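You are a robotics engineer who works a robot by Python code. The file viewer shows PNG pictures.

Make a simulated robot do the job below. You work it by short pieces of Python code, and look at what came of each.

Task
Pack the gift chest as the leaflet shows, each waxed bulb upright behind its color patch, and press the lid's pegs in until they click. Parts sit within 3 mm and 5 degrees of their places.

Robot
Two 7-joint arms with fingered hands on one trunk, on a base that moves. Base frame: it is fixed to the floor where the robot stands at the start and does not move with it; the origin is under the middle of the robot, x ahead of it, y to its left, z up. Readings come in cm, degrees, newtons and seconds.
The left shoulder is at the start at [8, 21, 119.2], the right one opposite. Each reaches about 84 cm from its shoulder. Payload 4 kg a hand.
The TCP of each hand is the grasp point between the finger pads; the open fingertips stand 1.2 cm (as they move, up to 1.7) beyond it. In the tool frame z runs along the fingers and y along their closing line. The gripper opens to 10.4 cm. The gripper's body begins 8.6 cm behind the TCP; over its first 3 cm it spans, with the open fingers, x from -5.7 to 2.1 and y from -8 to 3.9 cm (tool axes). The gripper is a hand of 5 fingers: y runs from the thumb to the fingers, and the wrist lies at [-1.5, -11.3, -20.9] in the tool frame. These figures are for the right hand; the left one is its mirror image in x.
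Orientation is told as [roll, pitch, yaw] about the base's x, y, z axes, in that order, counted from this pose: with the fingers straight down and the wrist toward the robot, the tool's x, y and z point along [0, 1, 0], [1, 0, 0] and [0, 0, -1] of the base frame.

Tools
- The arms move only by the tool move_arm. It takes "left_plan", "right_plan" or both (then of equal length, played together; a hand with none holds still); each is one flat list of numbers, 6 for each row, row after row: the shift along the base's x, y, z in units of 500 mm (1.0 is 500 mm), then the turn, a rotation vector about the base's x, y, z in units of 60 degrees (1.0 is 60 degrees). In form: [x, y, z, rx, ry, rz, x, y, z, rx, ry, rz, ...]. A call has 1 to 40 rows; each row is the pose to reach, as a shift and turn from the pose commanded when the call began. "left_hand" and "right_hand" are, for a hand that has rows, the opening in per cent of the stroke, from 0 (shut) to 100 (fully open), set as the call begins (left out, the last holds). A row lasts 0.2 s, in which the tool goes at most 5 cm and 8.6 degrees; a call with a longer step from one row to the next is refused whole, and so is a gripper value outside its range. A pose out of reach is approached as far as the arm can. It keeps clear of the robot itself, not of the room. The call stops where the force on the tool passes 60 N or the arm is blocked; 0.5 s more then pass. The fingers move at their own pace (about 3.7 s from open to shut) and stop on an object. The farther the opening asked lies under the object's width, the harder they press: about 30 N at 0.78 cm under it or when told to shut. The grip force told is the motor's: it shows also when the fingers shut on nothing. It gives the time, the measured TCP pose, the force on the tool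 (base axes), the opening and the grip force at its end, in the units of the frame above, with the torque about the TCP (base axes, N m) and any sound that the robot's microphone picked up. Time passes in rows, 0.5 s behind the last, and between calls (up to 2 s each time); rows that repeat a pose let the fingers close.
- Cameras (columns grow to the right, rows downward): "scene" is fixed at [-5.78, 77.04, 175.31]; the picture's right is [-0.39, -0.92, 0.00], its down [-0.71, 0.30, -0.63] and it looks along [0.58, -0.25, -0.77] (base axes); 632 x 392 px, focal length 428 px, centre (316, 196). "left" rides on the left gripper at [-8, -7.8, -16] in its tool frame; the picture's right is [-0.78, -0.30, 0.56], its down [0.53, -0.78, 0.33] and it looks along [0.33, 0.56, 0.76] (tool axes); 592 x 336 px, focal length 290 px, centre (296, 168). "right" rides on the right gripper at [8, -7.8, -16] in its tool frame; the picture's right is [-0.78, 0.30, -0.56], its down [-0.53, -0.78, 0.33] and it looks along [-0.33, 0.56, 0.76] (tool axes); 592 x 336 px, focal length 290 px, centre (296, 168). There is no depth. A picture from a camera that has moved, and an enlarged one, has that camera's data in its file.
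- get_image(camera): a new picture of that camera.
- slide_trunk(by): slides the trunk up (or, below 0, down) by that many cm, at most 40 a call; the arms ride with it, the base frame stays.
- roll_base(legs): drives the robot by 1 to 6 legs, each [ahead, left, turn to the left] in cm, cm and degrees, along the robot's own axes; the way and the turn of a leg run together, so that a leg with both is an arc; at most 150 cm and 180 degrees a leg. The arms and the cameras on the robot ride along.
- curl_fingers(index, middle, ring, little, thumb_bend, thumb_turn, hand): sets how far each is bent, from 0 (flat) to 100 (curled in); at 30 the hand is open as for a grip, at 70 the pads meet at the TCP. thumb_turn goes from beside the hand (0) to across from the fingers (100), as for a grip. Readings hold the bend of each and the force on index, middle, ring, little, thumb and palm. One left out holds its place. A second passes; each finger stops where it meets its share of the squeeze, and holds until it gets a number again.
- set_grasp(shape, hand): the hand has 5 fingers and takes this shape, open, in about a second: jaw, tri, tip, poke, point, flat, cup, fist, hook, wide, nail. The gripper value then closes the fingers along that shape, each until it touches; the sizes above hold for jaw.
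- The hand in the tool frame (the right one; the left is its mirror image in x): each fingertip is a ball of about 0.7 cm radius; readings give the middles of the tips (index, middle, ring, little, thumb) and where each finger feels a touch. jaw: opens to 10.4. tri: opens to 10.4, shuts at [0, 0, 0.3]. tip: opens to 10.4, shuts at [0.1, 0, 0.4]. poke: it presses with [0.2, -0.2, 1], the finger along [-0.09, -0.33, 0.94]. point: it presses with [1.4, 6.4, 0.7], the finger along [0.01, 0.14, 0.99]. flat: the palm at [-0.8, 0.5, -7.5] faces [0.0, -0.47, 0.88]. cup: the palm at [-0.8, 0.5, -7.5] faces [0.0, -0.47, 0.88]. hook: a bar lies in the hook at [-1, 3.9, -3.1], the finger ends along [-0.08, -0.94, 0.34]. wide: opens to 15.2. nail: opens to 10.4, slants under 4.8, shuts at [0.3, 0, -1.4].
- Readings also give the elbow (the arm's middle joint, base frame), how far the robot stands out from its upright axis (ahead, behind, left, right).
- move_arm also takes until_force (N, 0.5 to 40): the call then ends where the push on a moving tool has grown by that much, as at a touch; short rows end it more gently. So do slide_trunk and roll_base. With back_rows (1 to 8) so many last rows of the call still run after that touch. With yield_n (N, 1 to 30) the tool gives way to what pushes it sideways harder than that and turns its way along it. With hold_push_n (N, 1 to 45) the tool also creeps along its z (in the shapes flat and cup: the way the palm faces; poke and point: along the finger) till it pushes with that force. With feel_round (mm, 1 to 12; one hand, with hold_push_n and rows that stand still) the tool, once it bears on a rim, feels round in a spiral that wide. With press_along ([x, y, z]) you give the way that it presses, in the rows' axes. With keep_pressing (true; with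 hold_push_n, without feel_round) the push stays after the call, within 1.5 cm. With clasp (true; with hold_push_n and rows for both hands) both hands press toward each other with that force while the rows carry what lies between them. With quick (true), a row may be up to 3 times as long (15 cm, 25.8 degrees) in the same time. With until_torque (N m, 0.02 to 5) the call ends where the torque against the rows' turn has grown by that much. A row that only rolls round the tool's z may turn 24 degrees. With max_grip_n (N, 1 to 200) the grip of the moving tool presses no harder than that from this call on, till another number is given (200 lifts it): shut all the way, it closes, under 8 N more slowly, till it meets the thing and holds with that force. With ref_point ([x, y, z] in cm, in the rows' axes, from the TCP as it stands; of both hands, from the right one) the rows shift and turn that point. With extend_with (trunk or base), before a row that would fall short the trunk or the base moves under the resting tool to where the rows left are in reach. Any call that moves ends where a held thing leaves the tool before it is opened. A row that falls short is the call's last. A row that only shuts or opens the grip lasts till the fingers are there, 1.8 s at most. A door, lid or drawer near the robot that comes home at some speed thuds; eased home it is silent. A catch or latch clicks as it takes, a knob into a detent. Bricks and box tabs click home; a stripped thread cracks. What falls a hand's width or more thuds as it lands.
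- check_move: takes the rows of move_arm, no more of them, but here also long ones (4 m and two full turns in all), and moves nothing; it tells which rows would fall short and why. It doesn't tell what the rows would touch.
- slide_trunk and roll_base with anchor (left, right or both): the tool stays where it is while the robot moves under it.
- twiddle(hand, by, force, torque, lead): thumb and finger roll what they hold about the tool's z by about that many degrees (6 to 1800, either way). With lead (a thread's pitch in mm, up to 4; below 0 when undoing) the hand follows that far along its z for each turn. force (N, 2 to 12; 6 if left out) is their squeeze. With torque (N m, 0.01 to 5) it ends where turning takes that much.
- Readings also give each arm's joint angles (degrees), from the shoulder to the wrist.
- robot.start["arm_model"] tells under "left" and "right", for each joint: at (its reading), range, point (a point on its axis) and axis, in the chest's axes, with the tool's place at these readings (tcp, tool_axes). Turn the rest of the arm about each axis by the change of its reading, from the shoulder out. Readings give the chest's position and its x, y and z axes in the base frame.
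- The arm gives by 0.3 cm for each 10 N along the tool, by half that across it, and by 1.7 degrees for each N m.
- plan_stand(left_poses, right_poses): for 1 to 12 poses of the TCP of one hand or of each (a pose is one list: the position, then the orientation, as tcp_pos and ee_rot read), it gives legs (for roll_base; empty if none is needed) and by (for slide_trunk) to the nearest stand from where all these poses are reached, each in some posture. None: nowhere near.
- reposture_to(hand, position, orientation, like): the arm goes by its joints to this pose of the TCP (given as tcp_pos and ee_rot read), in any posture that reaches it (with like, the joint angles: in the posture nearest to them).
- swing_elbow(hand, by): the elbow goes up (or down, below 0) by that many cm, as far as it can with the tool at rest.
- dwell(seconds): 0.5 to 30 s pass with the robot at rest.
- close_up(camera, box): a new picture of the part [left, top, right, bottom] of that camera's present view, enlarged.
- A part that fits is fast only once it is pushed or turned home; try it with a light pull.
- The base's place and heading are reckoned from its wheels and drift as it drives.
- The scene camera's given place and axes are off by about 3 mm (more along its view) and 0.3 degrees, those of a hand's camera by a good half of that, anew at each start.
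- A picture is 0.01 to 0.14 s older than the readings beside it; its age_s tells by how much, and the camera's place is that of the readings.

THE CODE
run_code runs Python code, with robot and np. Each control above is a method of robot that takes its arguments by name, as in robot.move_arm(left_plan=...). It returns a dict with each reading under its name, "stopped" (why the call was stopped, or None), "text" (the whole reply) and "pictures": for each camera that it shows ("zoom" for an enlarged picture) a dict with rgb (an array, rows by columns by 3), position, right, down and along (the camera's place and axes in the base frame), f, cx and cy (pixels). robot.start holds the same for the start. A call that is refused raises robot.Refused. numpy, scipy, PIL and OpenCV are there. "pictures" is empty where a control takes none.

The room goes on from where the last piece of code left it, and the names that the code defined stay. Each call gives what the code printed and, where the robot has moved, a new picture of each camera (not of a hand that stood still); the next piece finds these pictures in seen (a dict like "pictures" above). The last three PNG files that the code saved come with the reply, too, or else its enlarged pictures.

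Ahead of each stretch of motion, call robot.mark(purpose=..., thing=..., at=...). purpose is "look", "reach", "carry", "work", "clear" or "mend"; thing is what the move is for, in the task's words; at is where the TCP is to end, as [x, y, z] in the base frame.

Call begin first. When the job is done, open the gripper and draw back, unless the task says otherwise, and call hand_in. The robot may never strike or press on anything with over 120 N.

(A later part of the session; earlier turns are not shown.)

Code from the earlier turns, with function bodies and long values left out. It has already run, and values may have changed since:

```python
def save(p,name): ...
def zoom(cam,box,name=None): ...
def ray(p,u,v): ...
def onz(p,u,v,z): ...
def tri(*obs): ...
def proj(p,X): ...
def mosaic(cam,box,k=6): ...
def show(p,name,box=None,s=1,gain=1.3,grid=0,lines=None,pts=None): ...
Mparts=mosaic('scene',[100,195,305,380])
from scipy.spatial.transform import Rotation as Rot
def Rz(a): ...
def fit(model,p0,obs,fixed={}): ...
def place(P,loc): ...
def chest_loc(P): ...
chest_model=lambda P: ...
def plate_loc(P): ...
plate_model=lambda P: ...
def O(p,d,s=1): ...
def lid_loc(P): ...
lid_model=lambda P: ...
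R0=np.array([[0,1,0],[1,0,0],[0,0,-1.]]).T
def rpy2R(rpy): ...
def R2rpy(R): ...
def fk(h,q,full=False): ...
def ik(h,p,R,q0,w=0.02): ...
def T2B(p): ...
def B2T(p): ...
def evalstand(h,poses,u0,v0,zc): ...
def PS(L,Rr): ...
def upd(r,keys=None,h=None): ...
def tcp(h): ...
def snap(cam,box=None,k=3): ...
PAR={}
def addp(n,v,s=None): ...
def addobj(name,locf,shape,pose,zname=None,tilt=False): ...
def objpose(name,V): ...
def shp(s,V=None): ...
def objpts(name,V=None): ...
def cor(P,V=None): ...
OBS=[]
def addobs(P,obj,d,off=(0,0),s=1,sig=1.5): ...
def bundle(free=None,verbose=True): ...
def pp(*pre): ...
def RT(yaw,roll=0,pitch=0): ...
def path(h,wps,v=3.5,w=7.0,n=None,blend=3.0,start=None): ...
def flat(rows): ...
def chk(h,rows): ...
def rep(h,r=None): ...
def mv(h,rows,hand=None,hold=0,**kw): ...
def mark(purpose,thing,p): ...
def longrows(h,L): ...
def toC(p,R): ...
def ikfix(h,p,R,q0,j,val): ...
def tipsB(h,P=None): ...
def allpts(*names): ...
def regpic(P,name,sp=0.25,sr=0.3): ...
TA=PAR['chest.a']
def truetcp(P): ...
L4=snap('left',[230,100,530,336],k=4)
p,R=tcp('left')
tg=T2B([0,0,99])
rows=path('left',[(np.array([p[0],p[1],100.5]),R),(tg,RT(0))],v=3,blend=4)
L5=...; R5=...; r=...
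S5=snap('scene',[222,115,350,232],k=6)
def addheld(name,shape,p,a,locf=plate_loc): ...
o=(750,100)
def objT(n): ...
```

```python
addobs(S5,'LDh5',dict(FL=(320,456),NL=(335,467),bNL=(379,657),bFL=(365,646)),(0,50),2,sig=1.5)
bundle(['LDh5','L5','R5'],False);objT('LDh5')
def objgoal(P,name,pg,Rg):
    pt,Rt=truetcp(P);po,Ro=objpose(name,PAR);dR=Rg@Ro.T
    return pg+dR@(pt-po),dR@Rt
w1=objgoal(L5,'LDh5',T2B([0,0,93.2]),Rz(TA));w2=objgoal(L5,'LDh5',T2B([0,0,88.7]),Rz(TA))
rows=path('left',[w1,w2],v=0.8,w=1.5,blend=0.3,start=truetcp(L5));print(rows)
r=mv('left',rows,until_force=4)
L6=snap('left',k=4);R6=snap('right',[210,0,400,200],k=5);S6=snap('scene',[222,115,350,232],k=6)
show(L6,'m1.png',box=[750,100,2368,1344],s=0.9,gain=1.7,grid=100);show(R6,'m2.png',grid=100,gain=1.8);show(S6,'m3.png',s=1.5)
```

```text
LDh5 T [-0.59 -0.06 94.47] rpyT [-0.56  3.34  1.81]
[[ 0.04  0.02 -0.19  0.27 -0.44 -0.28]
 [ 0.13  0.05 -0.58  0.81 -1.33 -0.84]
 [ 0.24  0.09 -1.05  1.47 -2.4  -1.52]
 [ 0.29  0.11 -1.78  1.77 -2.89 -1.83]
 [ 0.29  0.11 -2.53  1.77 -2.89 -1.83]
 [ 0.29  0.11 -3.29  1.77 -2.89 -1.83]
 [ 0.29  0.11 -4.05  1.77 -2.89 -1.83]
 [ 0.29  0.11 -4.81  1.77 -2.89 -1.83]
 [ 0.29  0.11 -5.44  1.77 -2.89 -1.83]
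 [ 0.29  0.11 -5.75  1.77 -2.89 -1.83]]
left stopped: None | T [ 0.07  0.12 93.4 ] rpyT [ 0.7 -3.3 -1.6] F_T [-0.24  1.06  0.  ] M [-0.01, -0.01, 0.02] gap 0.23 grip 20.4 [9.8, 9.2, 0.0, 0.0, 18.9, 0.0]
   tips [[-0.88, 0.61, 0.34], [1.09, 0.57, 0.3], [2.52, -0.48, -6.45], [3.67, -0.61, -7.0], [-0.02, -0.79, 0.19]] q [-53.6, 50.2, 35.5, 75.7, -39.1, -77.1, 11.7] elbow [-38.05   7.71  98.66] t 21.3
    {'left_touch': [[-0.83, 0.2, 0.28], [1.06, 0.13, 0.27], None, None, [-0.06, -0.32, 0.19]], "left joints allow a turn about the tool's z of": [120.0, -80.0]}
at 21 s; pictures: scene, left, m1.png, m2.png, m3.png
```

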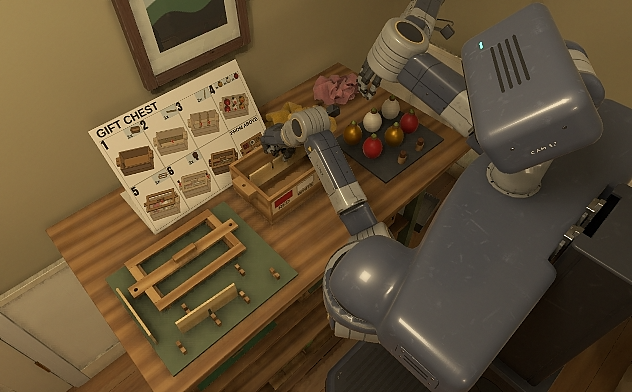

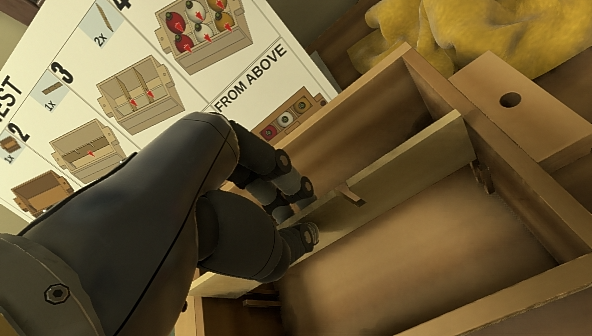

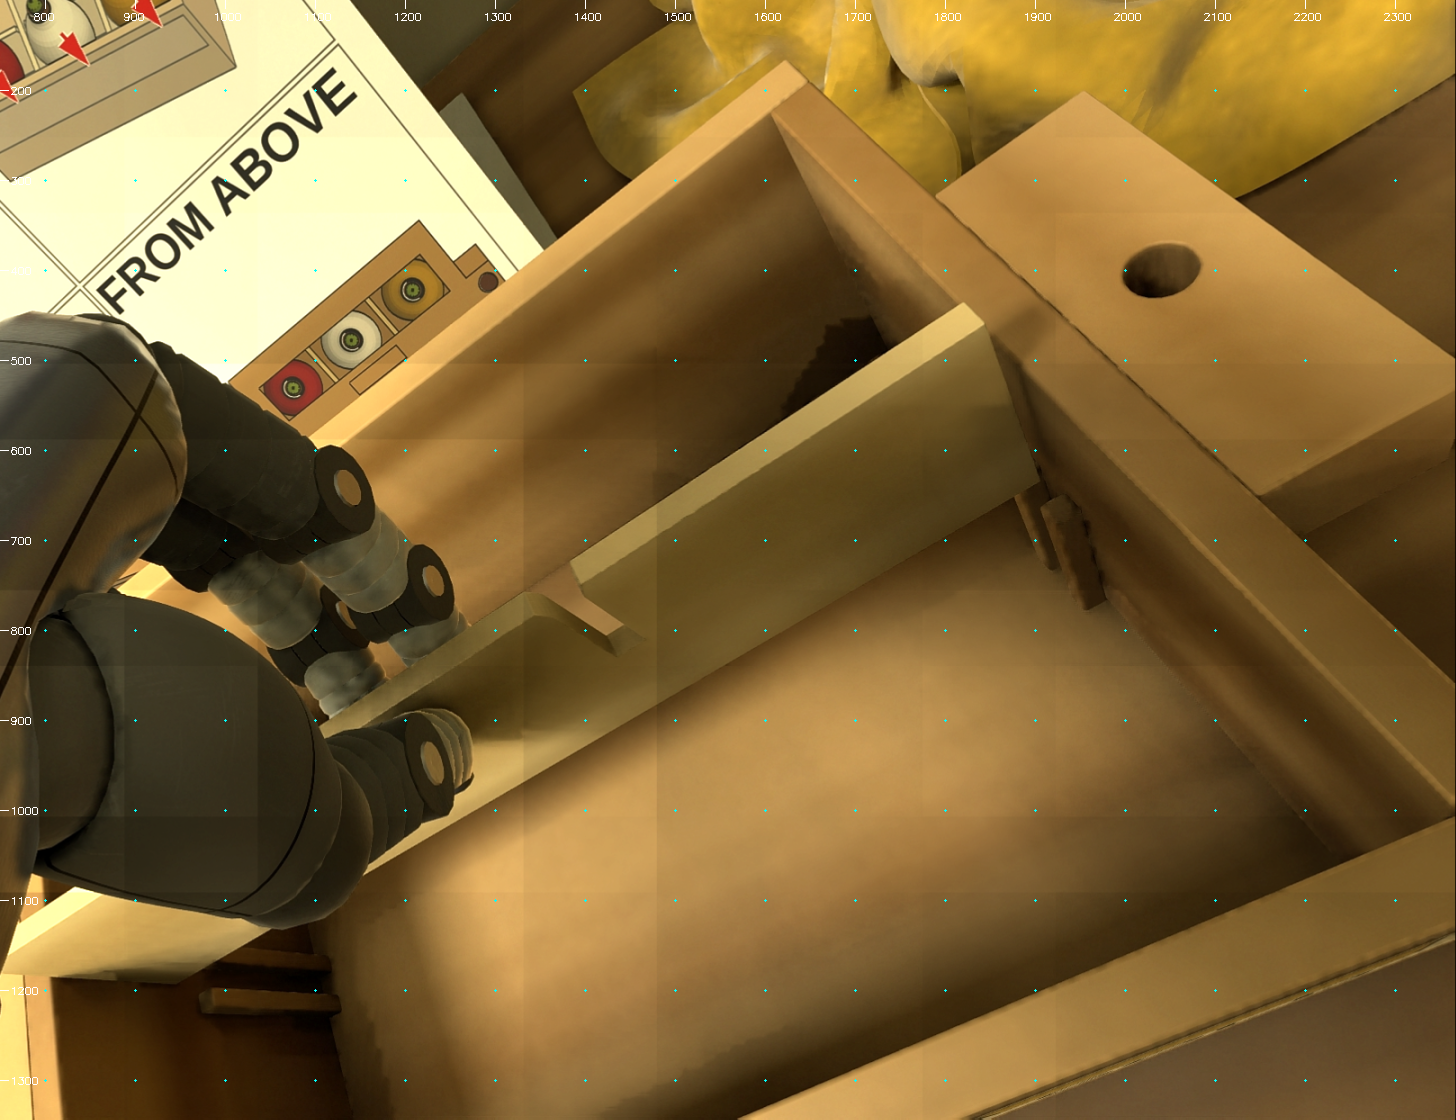

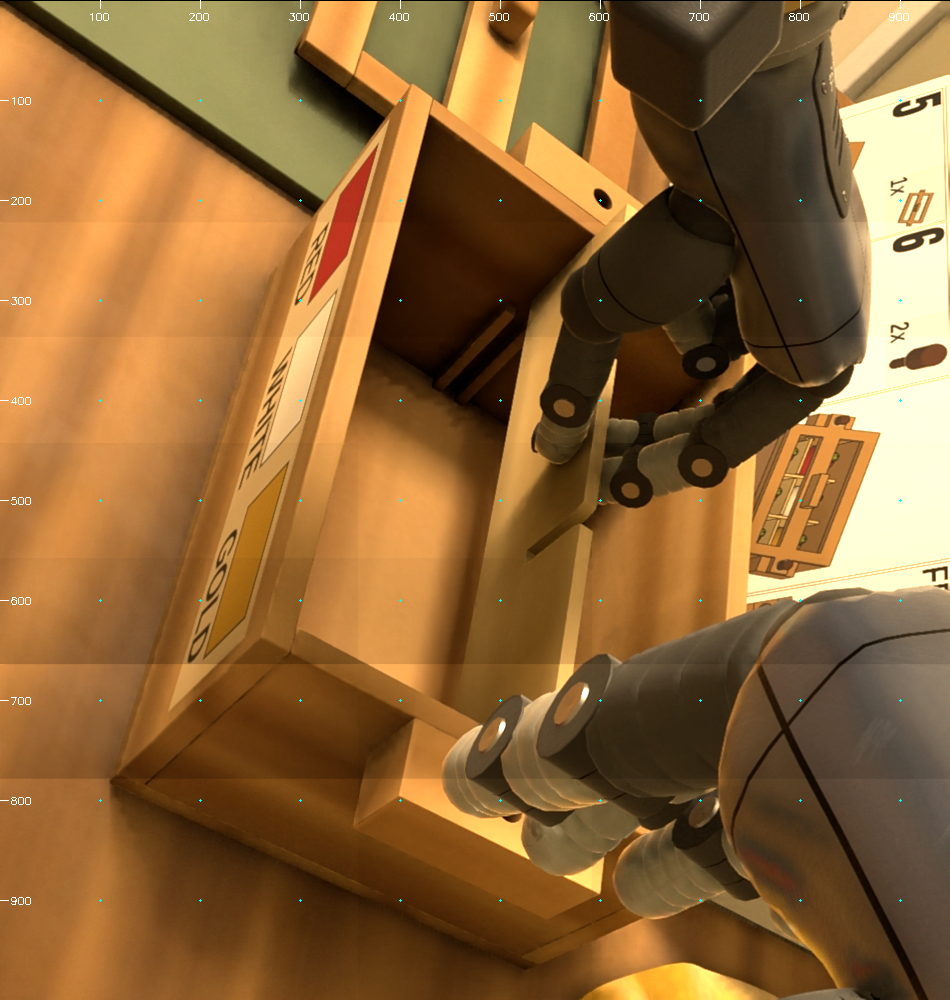

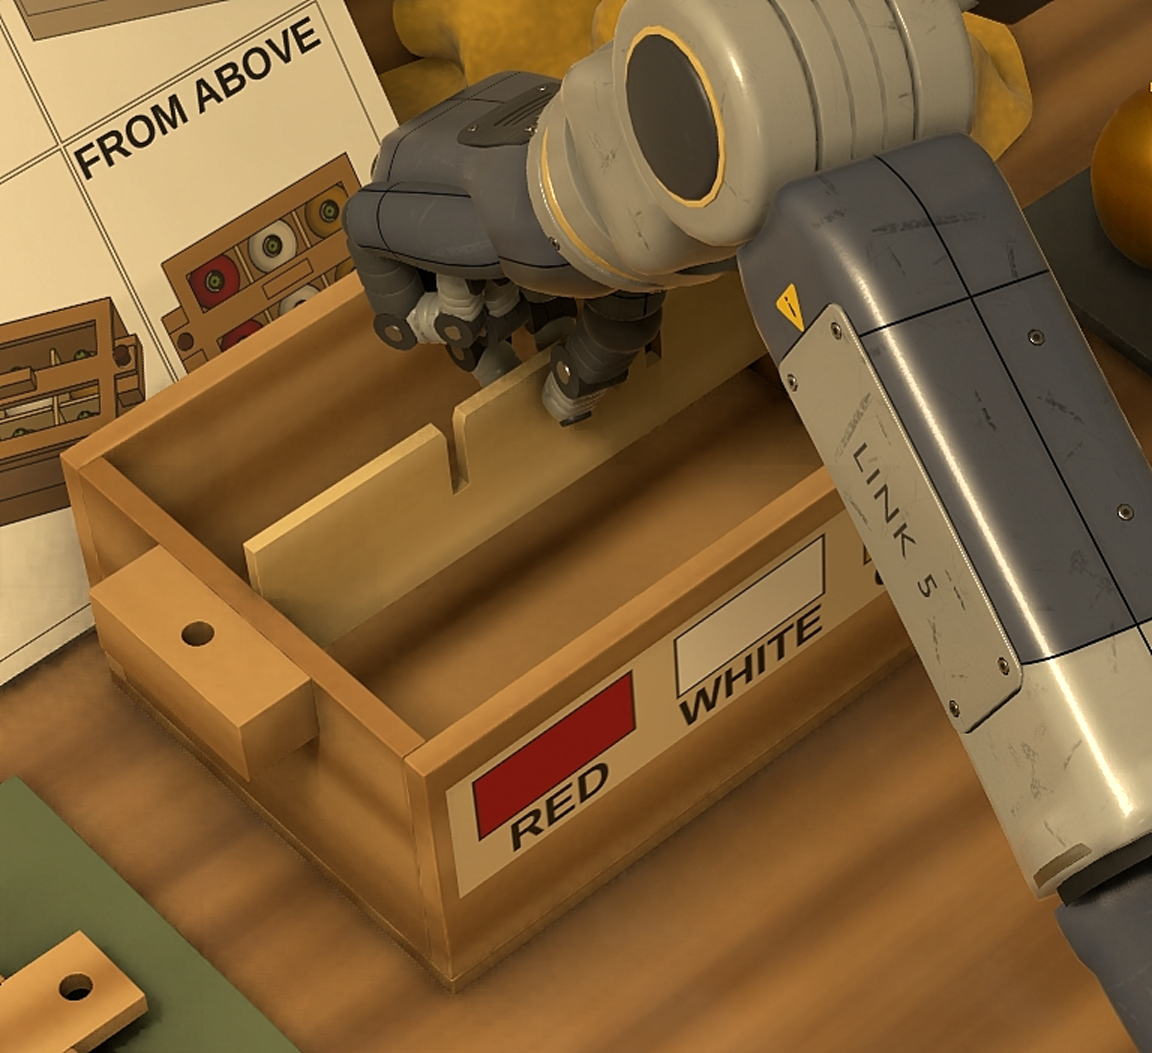

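```python
addheld('LDh6','ld2',T2B([0,0,88.7]),TA)
regpic(L6,'L6');regpic(R6,'R6')
o=(750,100)
addobs(L6,'chest',dict(FR=(785,59),iFR=(771,114),eFR=(1084,91),erFR=(937,196),erNR=(1258,497),hR=(1161.5,270),gNR=(1059,508),gNL=(205,1001)),o,0.9)
addobs(L6,'LDh6',dict(FR=(963,302),NR=(982,321),bNR=(1039,483),bNL=(177,984)),o,0.9)
addobs(R6,'chest',dict(NL=(412,84),iNL=(429,114),NR=(262,637),iNR=(297,626),bNR=(110,780),eNL=(533,122),erNR=(415,718),eNR=(399,797),ebNR=(354,827),eFR=(599,893),hL=(602,198.5)))
addobs(R6,'LDh6',dict(NL=(627,204),FL=(636,211),bNL=(532,297)))
addobs(S6,'LDh6',dict(FL=(244,544),NL=(255,552)),s=1.5)
bundle(['LDh6','L6','R6'],False);pp('L6','R6');objT('LDh6')
q=objpts('LDh6');print(B2T((q['bNR']+q['bFR'])/2),B2T((q['bNL']+q['bFL'])/2))
def resid(*Ps):
    for P,obj,d,sig in OBS:
        if any(P is x for x in Ps):
            e=proj(cor(P),np.array([objpts(obj)[k] for k in d]))-np.array(list(d.values()))
            print(P.get('name',P['cam']),obj,'rms',np.sqrt((e**2).mean()).round(1),{k:ee.round(0).tolist() for k,ee in zip(d,e) if np.abs(ee).max()>2*sig})
resid(L6,R6,S6)
```

```text
{'L6.p0': 0.01, 'L6.r0': 0.14, 'L6.p1': 0.02, 'L6.r1': -0.06, 'L6.p2': -0.07, 'L6.r2': 0.05, 'R6.p0': -0.11, 'R6.r0': -0.01, 'R6.p1': -0.31, 'R6.r1': 0.01, 'R6.p2': 0.12, 'R6.r2': 0.11}
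LDh6 T [ 0.07  0.16 88.62] rpyT [ 0.11  0.89 -0.23]
[  0.02 -10.94  88.59] [ 0.11 11.26 88.64]
L6 chest rms 1.2 {}
L6 LDh6 rms 0.8 {}
R6 chest rms 0.7 {}
R6 LDh6 rms 1.1 {}
scene LDh6 rms 0.4 {}
at 21 s; pictures: none, as the robot has not moved
```

```python
Rg=Rz(TA)@Rot.from_euler('y',0.4,degrees=True).as_matrix()
w1=objgoal(L6,'LDh6',T2B([0,0.02,88.3]),Rg);w2=objgoal(L6,'LDh6',T2B([0,0.02,83.4]),Rg)
rows=path('left',[w1,w2],v=0.5,w=1,blend=0.1,start=truetcp(L6))
rows=np.vstack([rows]+[rows[-1]+np.array([0,0,-0.15*i,0,0,0]) for i in range(1,7)])
r=mv('left',rows,until_force=3.5)
L7=snap('left',k=4);S7=snap('scene',[222,115,350,232],k=6)
show(L7,'m1.png',box=[750,0,2368,1344],s=0.7,gain=1.7,grid=100);show(S7,'m3.png',s=1)
```

```text
left stopped: stopped in row 6 (left hand): the force on the tool changed by as much as was asked; the commanded pose now lies on the row's line, as far along as the tool got | T [ 0.03 -0.04 91.93] rpyT [ 0.3 -3.7 -1.6] F_T [0.46 0.36 2.4 ] M [-0.06, 0.0, -0.01] gap 0.2 grip 19.7 [9.4, 10.0, 0.0, 0.0, 18.8, 0.0]
   tips [[-0.63, 0.61, 0.29], [1.06, 0.54, 0.31], [2.52, -0.48, -6.45], [3.67, -0.61, -7.0], [0.2, -0.92, 0.18]] q [-53.9, 48.3, 35.7, 75.6, -38.2, -75.2, 12.9] elbow [-38.52   8.06  97.92] t 22.9
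    {'left_touch': [[-0.7, 0.15, 0.29], [1.13, 0.13, 0.32], None, None, [0.06, -0.43, 0.4]], "left joints allow a turn about the tool's z of": [120.0, -80.0], 'stopped in row 6 (left hand)': "the force on the tool changed by as much as was asked; the commanded pose now lies on the row's line, as far along as the tool got"}
at 23 s; pictures: scene, left, m1.png, m3.png
```

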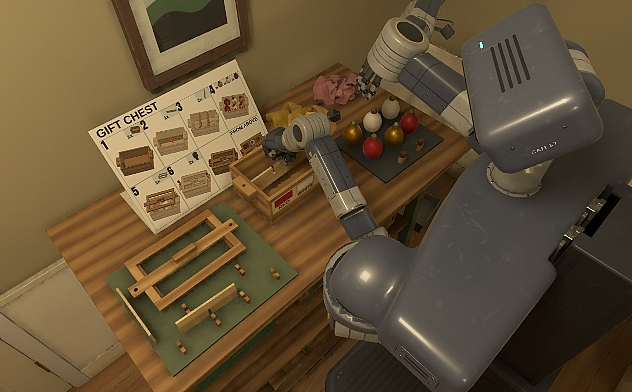

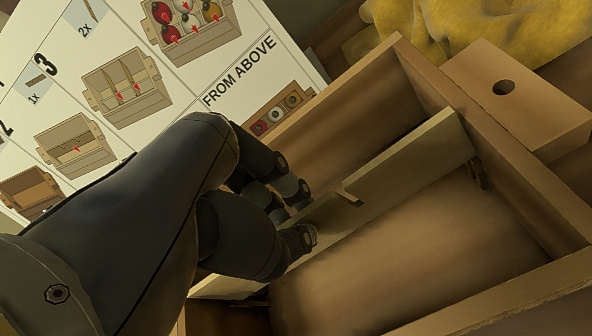

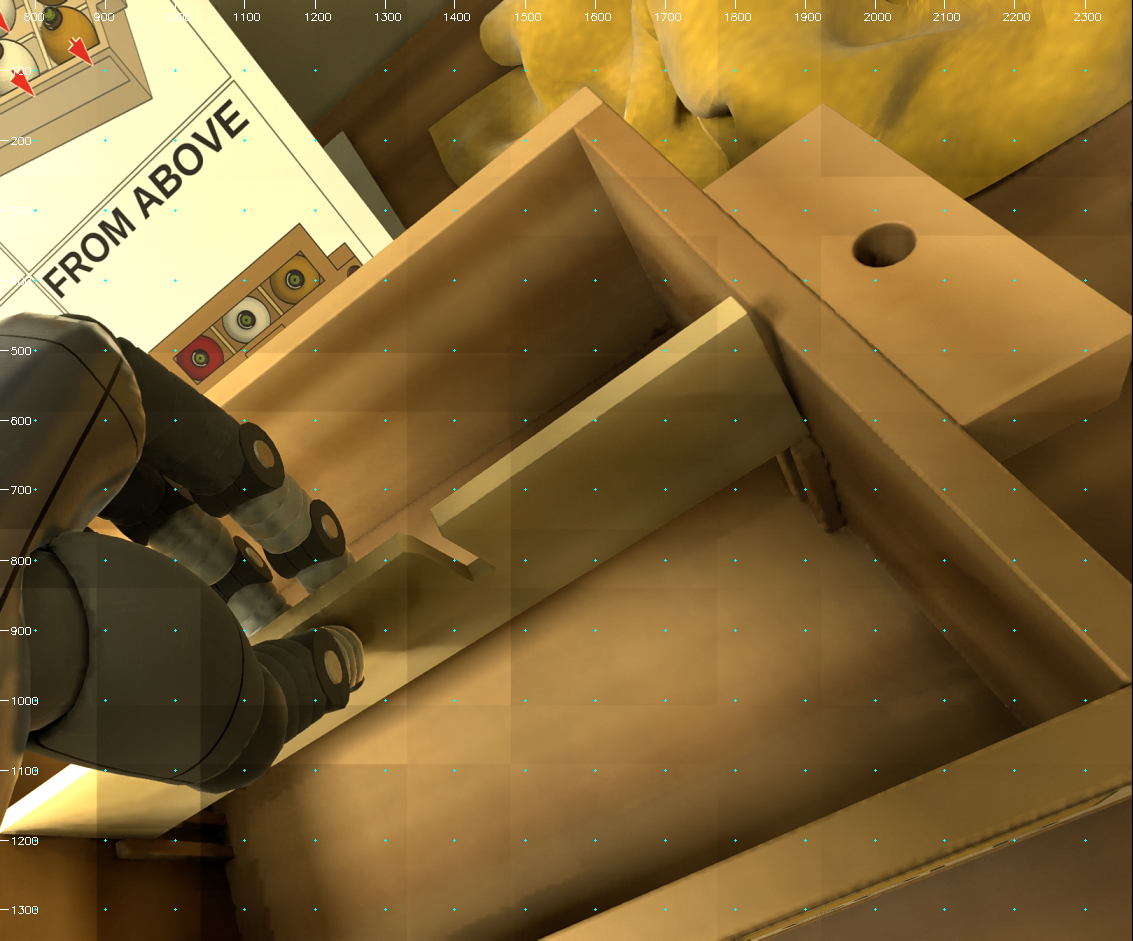

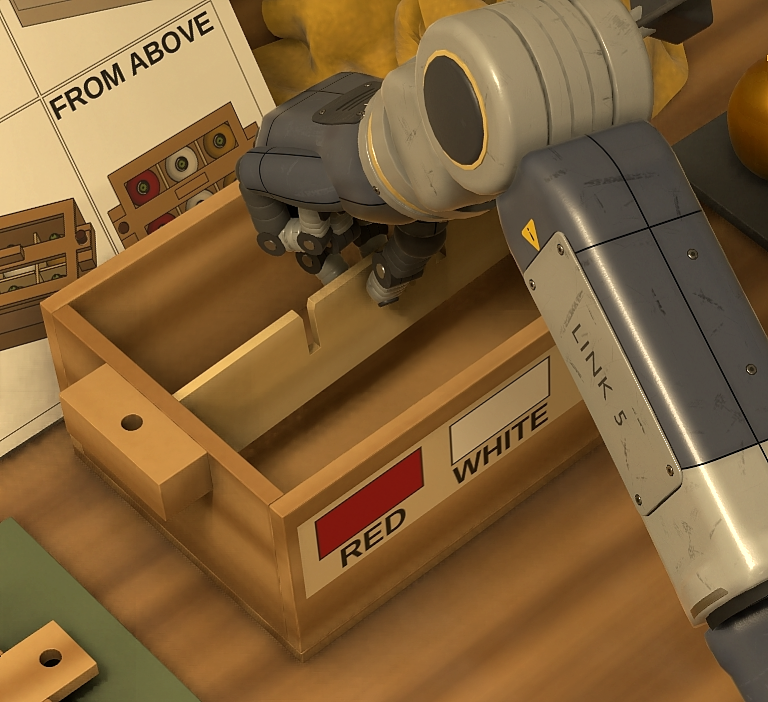

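```python
R7=snap('right',[210,0,400,200],k=5)
def avgsnap(cam,box,k=6,n=4):
    Ps=[snap(cam,box,k) for _ in range(n)];P=Ps[0];P['rgb']=np.mean([x['rgb'] for x in Ps],0);return P
A7=avgsnap('left',[435,100,525,205]);B7=avgsnap('left',[190,270,285,320])
show(A7,'m1.png',s=1.8,gain=2.0,grid=50);show(B7,'m2.png',s=2,gain=2.0,grid=50);show(R7,'m3.png',gain=1.8,grid=100)
```

```text
at 23 s; pictures: m1.png, m2.png, m3.png
```

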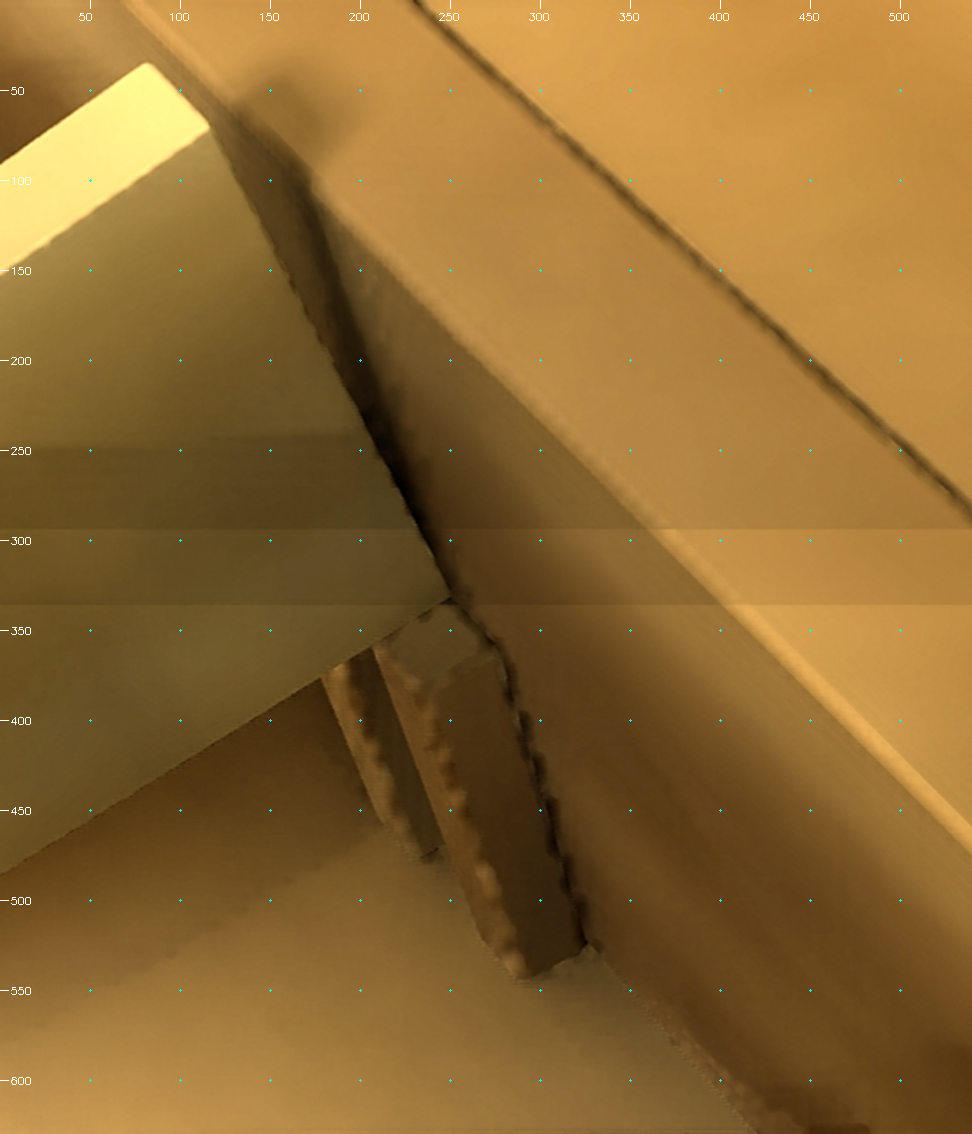

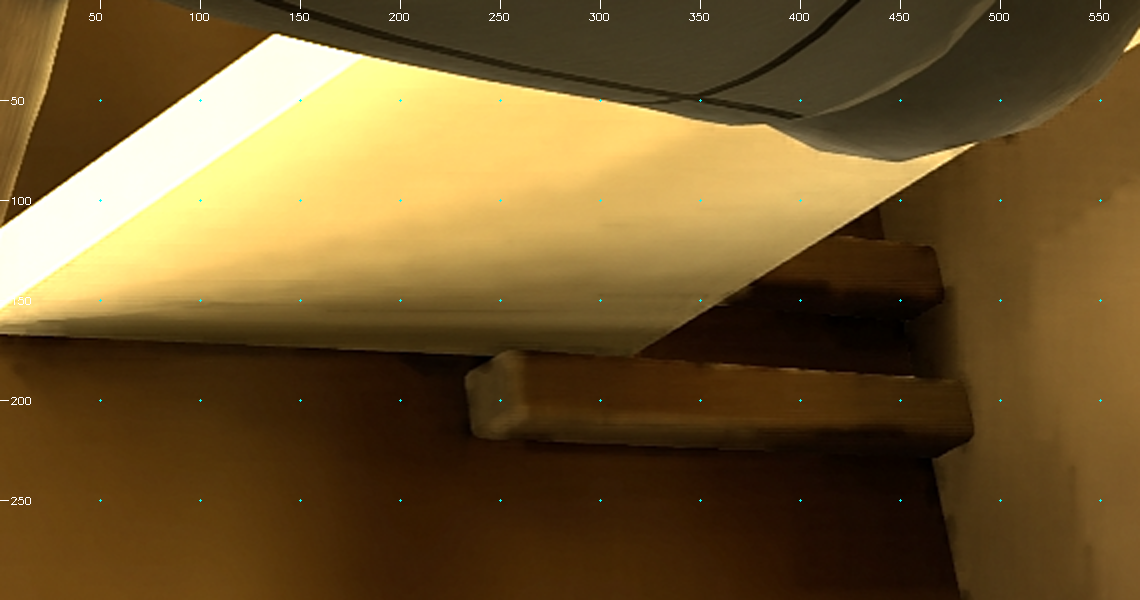

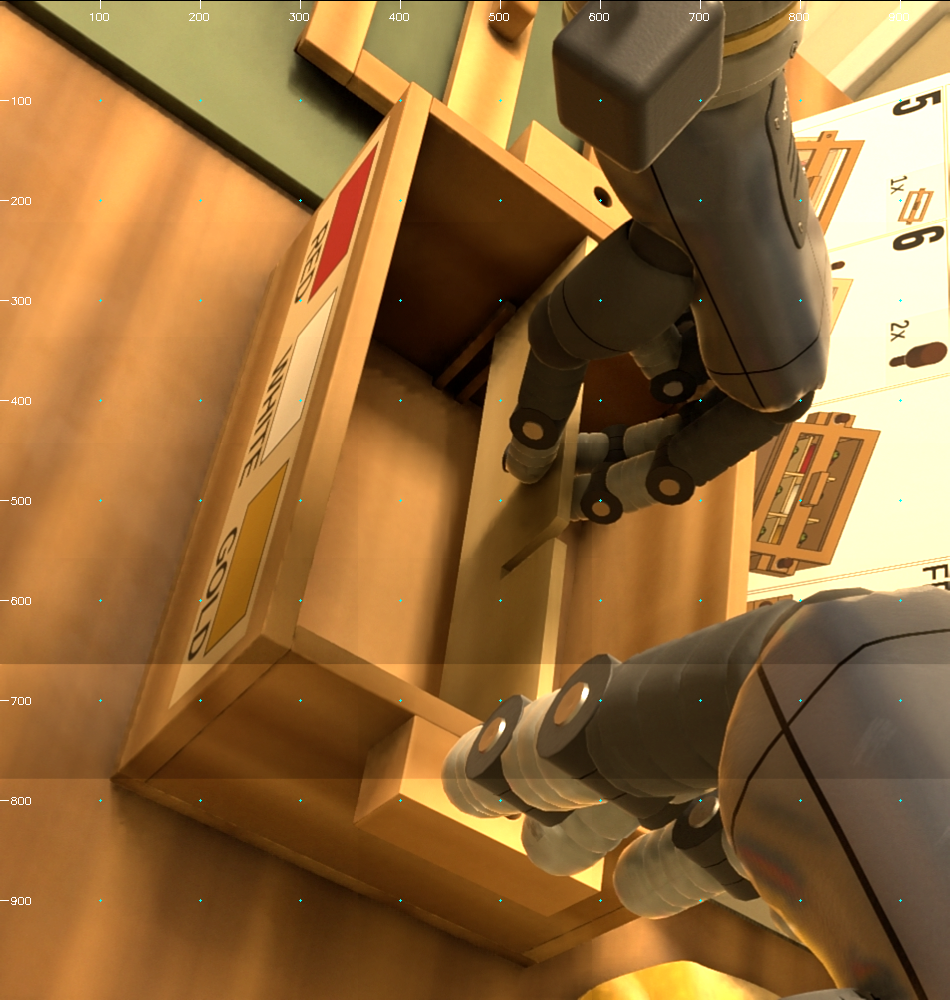

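```python
addheld('LDh7','ld2',T2B([0,0,87.3]),TA)
regpic(L7,'L7');regpic(R7,'R7');A7['name']='L7';B7['name']='L7'
o=(750,0)
addobs(L7,'chest',dict(FR=(586,86),iFR=(573,129),eFR=(822,103),erFR=(703,190),erNR=(963,427),hR=(884,244.5),iNR=(1128,683)),o,0.7)
addobs(A7,'chest',dict(gNR=(441,652)),s=1.8,sig=3);addobs(B7,'chest',dict(gNL=(496,396)),s=2,sig=3)
addobs(A7,'LDh7',dict(FR=(148,62),NR=(211,127),bNR=(452,597)),s=1.8,sig=2)
addobs(B7,'LDh7',dict(bNL=(627,361)),s=2,sig=3)
addobs(R7,'chest',dict(NL=(412,82),iNL=(429,112),NR=(263,635),iNR=(297,624),bNR=(111,778),eNL=(533,120),erNR=(416,715),eNR=(400,795),ebNR=(355,824),eFR=(600,891),hL=(602.5,196.5)))
addobs(R7,'LDh7',dict(NL=(587,237),FL=(597,244),bNL=(494,340)))
bundle(['LDh7','L7','R7'],False);pp('L7','R7');objT('LDh7')
q=objpts('LDh7')
for k in q: print(k,B2T(q[k]))
resid(L7,R7,A7,B7)
Q=cor(A7)
for uv in [(377,645),(452,600),(501,655),(430,700)]: print('rib top',B2T(onz(Q,(uv[0]+.5)/1.8,(uv[1]+.5)/1.8,88.0)))
for uv in [(520,982),(588,945),(424,861),(385,828),(483,937)]: print('rib bot',B2T(onz(Q,(uv[0]+.5)/1.8,(uv[1]+.5)/1.8,82.78)))
Q=cor(B7)
for uv in [(937,247),(944,300),(968,381),(974,433),(932,458)]: print('L rib bot',B2T(onz(Q,(uv[0]+.5)/2,(uv[1]+.5)/2,82.78)))
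```

```text
{'L7.p0': 0.06, 'L7.r0': 0.17, 'L7.p1': -0.15, 'L7.r1': -0.09, 'L7.p2': -0.13, 'L7.r2': 0.09, 'R7.p0': -0.05, 'R7.r0': 0.07, 'R7.p1': -0.35, 'R7.r1': 0.04, 'R7.p2': 0.02, 'R7.r2': 0.14}
LDh7 T [-0.1  -0.18 87.27] rpyT [-3.57  0.81 -0.27]
FR [  0.15 -10.91  93.53]
bFR [  0.07 -11.26  87.96]
NR [ -0.28 -10.91  93.54]
bNR [ -0.36 -11.26  87.97]
NL [-0.2  11.25 92.15]
bNL [-0.28 10.9  86.58]
FL [ 0.23 11.25 92.15]
bFL [ 0.15 10.9  86.58]
L7 chest rms 1.7 {'erNR': [-3.0, -1.0], 'iNR': [4.0, 0.0]}
L7 chest rms 6.3 {'gNR': [-8.0, -4.0]}
L7 chest rms 1.9 {}
L7 LDh7 rms 1.8 {}
L7 LDh7 rms 1.7 {}
R7 chest rms 0.7 {}
R7 LDh7 rms 2.5 {'bNL': [1.0, -6.0]}
rib top [ -0.4  -10.77  88.  ]
rib top [ -0.4  -11.23  88.  ]
rib top [ -0.83 -11.22  88.  ]
rib top [ -0.85 -10.79  88.  ]
rib bot [ -0.75 -10.76  82.78]
rib bot [ -0.75 -11.24  82.78]
rib bot [  0.32 -10.8   82.78]
rib bot [  0.67 -10.75  82.78]
rib bot [ -0.36 -10.77  82.78]
L rib bot [ 0.82 10.79 82.78]
L rib bot [ 0.39 10.84 82.78]
L rib bot [-0.31 10.78 82.78]
L rib bot [-0.7  10.83 82.78]
L rib bot [-0.72 11.31 82.78]
at 23 s; pictures: none, as the robot has not moved
```

```python
def RTo(rx=0,ry=0,rz=0): return Rz(TA)@Rot.from_euler('xyz',[rx,ry,rz],degrees=True).as_matrix()
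w1=objgoal(L7,'LDh7',T2B([0.05,-0.14,87.65]),RTo(-2.8,0.6,0.1));w2=objgoal(L7,'LDh7',T2B([0.05,0,87.1]),RTo(0,0.6,0.1));w3=objgoal(L7,'LDh7',T2B([0.03,0,83.4]),RTo(0,0.4,0))
s0=truetcp(L7)
def rel(w,s0): return np.concatenate([w[0]-s0[0],np.degrees(Rot.from_matrix(w[1]@s0[1].T).as_rotvec())])
def lin(a,b,n): return [a+(b-a)*(i+1)/n for i in range(n)]
a,b,c=[rel(w,s0) for w in (w1,w2,w3)]
rows=np.array([a,a]+lin(a,b,4)+lin(b,c,8)+lin(c,c+np.array([0,0,-0.9,0,0,0]),6))
mark('mend','long divider',T2B([0,0,87.5]))
r=mv('left',rows,until_force=4)
L8=snap('left',k=4);S8=snap('scene',[222,115,350,232],k=6)
show(L8,'m1.png',box=[750,0,2368,1344],s=0.7,gain=1.7,grid=100);show(S8,'m3.png',s=1)
```

```text
left stopped: stopped in row 20 (left hand): the force on the tool changed by as much as was asked; the commanded pose now lies on the row's line, as far along as the tool got | T [ 0.16 -0.28 87.41] rpyT [ 4.1 -3.9 -1.7] F_T [-1.06 -0.24  0.7 ] M [-0.05, 0.01, -0.02] gap 0.19 grip 19.3 [8.8, 8.0, 0.1, 0.0, 16.9, 0.0]
   tips [[-0.78, 0.59, 0.37], [0.92, 0.53, 0.37], [2.52, -0.48, -6.45], [3.67, -0.61, -7.0], [-0.01, -0.77, 0.16]] q [-53.9, 44.7, 34.2, 70.5, -40.6, -70.0, 17.5] elbow [-39.88   9.3   96.75] t 27.9
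    {'left_touch': [[-0.77, 0.2, 0.3], [0.88, 0.01, 0.33], None, None, [-0.02, -0.44, 0.3]], "left joints allow a turn about the tool's z of": [120.0, -70.0], 'stopped in row 20 (left hand)': "the force on the tool changed by as much as was asked; the commanded pose now lies on the row's line, as far along as the tool got"}
at 28 s; pictures: scene, left, m1.png, m3.png
```

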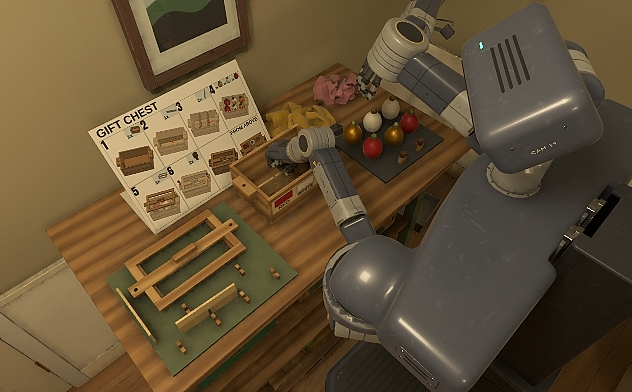

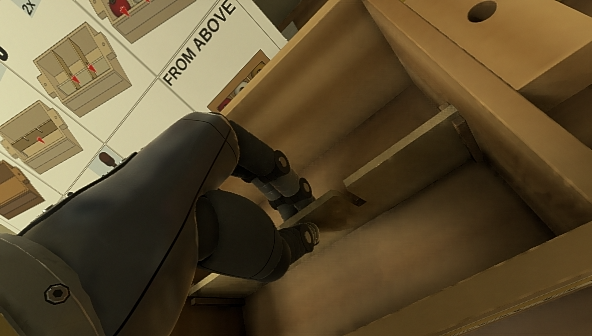

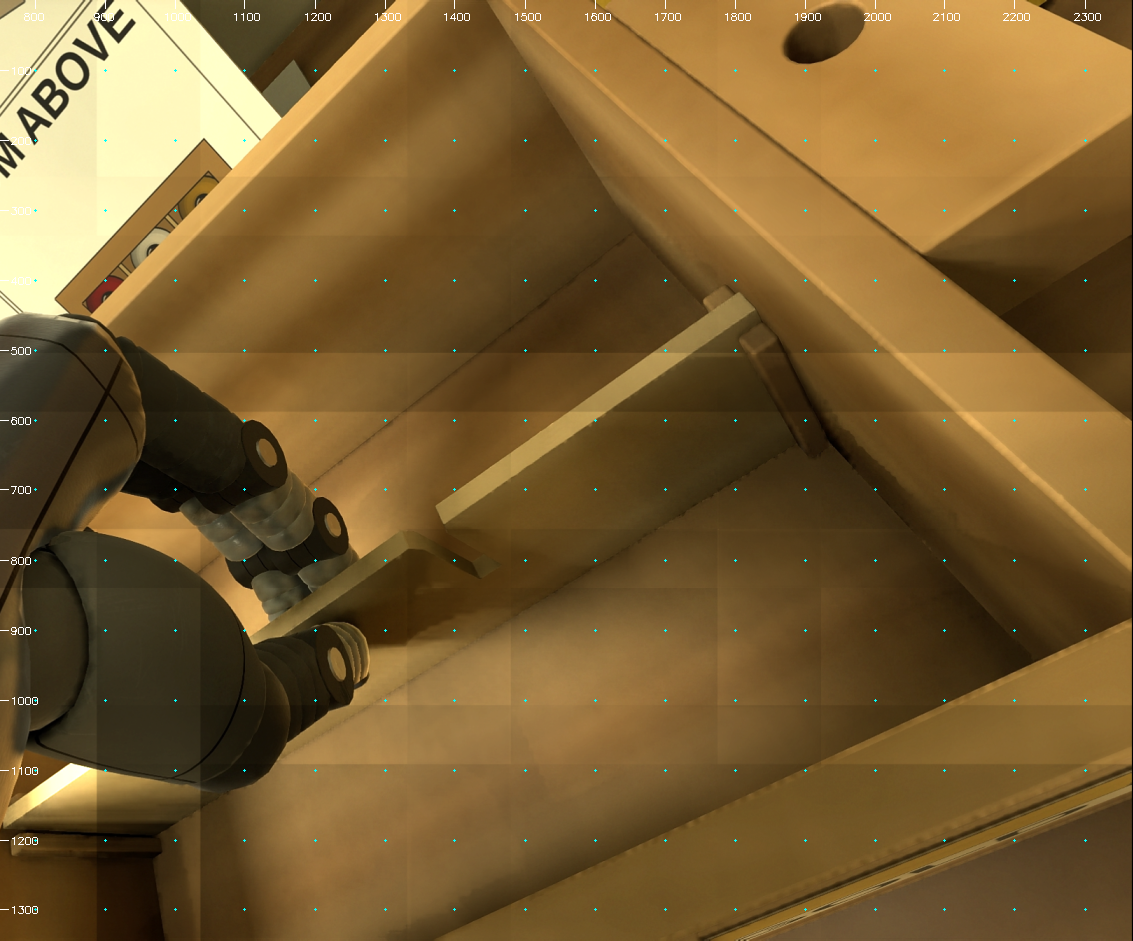

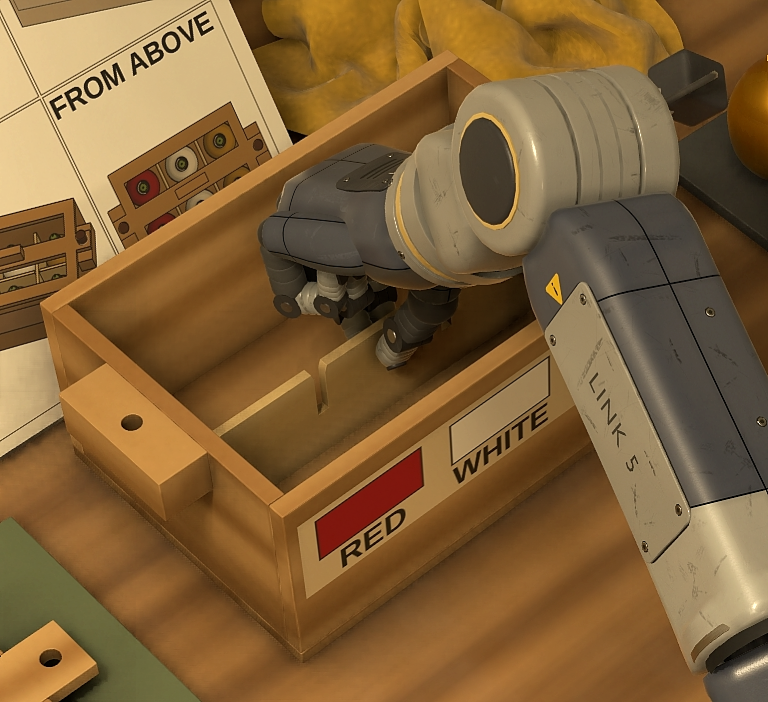

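```python
pt,Rt=truetcp(L5)
def inTool(X): return Rt.T@(X-pt)
def L5uv(u,v): return (cor(L5),u/0.9+750,v/0.9+100)
for n,a,b in (('index PIP',(346,485),(841,356)),('index DIP',(432,580),(755,383)),('thumb IP',(434,761),(688,287))):
    X,e=tri(L5uv(*a),(cor(R5),*b));print(n,inTool(X),e)
def onplane(P,u,v,ax,val):
    o,d=ray(P,u,v);o=inTool(o);d=Rt.T@d;return o+d*(val-o[ax])/d[ax]
for x in (4.6,5.0,5.4): print('little PIP',onplane(cor(S5),512/2,150/2+50,0,x),'DIP',onplane(cor(S5),592/2,142/2+50,0,x))
for x in (1.7,2.1): print('ring PIP',onplane(cor(R5),835,243,0,x))
# slot positions in the long divider
po,Ro=objpose('LDh5',PAR)
def onobj(P,u,v,name,ax,val):
    po,Ro=objpose(name,PAR);o,d=ray(P,u,v);o=Ro.T@(o-po);d=Ro.T@d;return o+d*(val-o[ax])/d[ax]
for uv in ((609,390),(630,375),(584,295),(617,269)): print('slotL',onobj(cor(S5),uv[0]/2,uv[1]/2+50,'LDh5',0,-0.215))
for uv in ((617,654),(644,636)): print('slotR',onobj(*L5uv(*uv),'LDh5',0,-0.215))
for uv in ((645,691),(660,680),(657,723),(674,711)): print('slotC',onobj(cor(Mparts),uv[0]+.5,uv[1]+.5,'C1',0,-0.215))
def crossgrasp(name,flip=False,dz=0):
    po,Ro=objpose(name,PAR)
    if flip: Ro=Ro@Rz(180)
    return po+Ro@np.array([0,2.3,PAR['cd:H']-0.9+dz]),Ro@Rot.from_euler('xyz',[8,-1.5,-1],degrees=True).as_matrix()@R0
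g=crossgrasp('C1');print(B2T(g[0]),Rz(-TA)@g[1])
```

```text
index PIP [-1.69  2.32 -3.46] [0.05 0.05]
index DIP [-1.5   1.37 -1.09] [0.02 0.02]
thumb IP [-0.66 -1.86 -1.71] [0.02 0.02]
little PIP [ 4.6   1.66 -3.58] DIP [ 4.6  -1.17 -5.71]
little PIP [ 5.    1.08 -4.23] DIP [ 5.   -1.72 -6.34]
little PIP [ 5.4   0.5  -4.87] DIP [ 5.4  -2.28 -6.96]
ring PIP [ 1.7   1.33 -3.98]
ring PIP [ 2.1   1.54 -3.76]
slotL [-0.22  4.16  2.76]
slotL [-0.22  3.56  2.77]
slotL [-0.22  4.38  5.63]
slotL [-0.22  3.44  5.72]
slotR [-0.21 -3.46  2.73]
slotR [-0.21 -4.08  2.76]
slotC [-0.21  0.35  2.7 ]
slotC [-0.22 -0.3   2.74]
slotC [-0.22  0.44 -0.02]
slotC [-0.22 -0.3  -0.01]
[-17.78  40.74  87.54] [[ 0.08  1.    0.04]
 [ 0.99 -0.09  0.14]
 [ 0.14  0.03 -0.99]]
at 28 s; pictures: none, as the robot has not moved
```

```python
def crossgrasp(name,flip=False,dz=0):
    po,Ro=objpose(name,PAR)
    if flip: Ro=Ro@Rz(180)
    return po+Ro@np.array([0,2.3,PAR['cd:H']-0.9+dz]),Ro@Rot.from_euler('xyz',[8,-3,-1.2],degrees=True).as_matrix()@R0
def ok(h,rows):
    t=robot.check_move(**{h+'_plan':flat(rows)})['text'].split('\n')[0]
    if not t.startswith('every'): print(t)
    return t.startswith('every')
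p,R=tcp('left');up=np.array([p[0],p[1],96])
mark('clear','long divider',up)
r=mv('left',np.vstack([np.zeros((1,6)),path('left',[(up,R)],v=3)]),hand=22)
g=crossgrasp('C1',dz=4)
rows=path('left',[(np.array([g[0][0],g[0][1],97]),g[1]),g],blend=4)
if ok('left',rows):
    mark('reach','cross divider',crossgrasp('C1')[0])
    r=mv('left',rows)
    L9=snap('left',k=4);show(cor(L9),'m1.png',box=[750,0,2368,1344],s=0.9,grid=100,pts=allpts('C1','lid','gmat')+list(tipsB('left')))
    S9=snap('scene',[222,115,350,232],k=6);show(cor(S9),'m2.png',s=1.5,pts=allpts('chest'))
```

```text
left stopped: None | T [ 0.03 -0.21 95.85] rpyT [ 4.1 -3.9 -1.7] F_T [-0.49  0.4  -1.  ] M [-0.01, 0.0, 0.02] gap 2.21 grip 0.1 [0.0, 0.1, 0.1, 0.1, 0.0, 0.1]
   tips [[-0.8, 1.86, 0.35], [0.85, 1.8, 0.36], [2.55, -0.8, -5.61], [3.65, -0.82, -6.1], [0.04, -1.92, 0.36]] q [-52.9, 52.9, 31.3, 74.9, -42.2, -80.9, 11.9] elbow [-37.3    7.26  99.94] t 30.4
    {"left joints allow a turn about the tool's z of": [120.0, -80.0]}
left stopped: None | T [-17.75  40.63  91.7 ] rpyT [ 8.1 -3.1 -5. ] F_T [-0.1   0.57 -0.2 ] M [-0.03, 0.0, 0.0] gap 2.21 grip 0.1 [0.1, 0.1, 0.0, 0.1, 0.0, 0.1]
   tips [[-0.8, 1.86, 0.35], [0.85, 1.8, 0.36], [2.55, -0.8, -5.61], [3.65, -0.82, -6.1], [0.04, -1.92, 0.36]] q [-19.8, 25.0, 65.6, 122.4, 5.2, -102.4, -55.0] elbow [-39.43  20.21  91.53] t 34.7
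    {"left joints allow a turn about the tool's z of": [20.0, -240.0]}
at 35 s; pictures: scene, left, m1.png, m2.png
```

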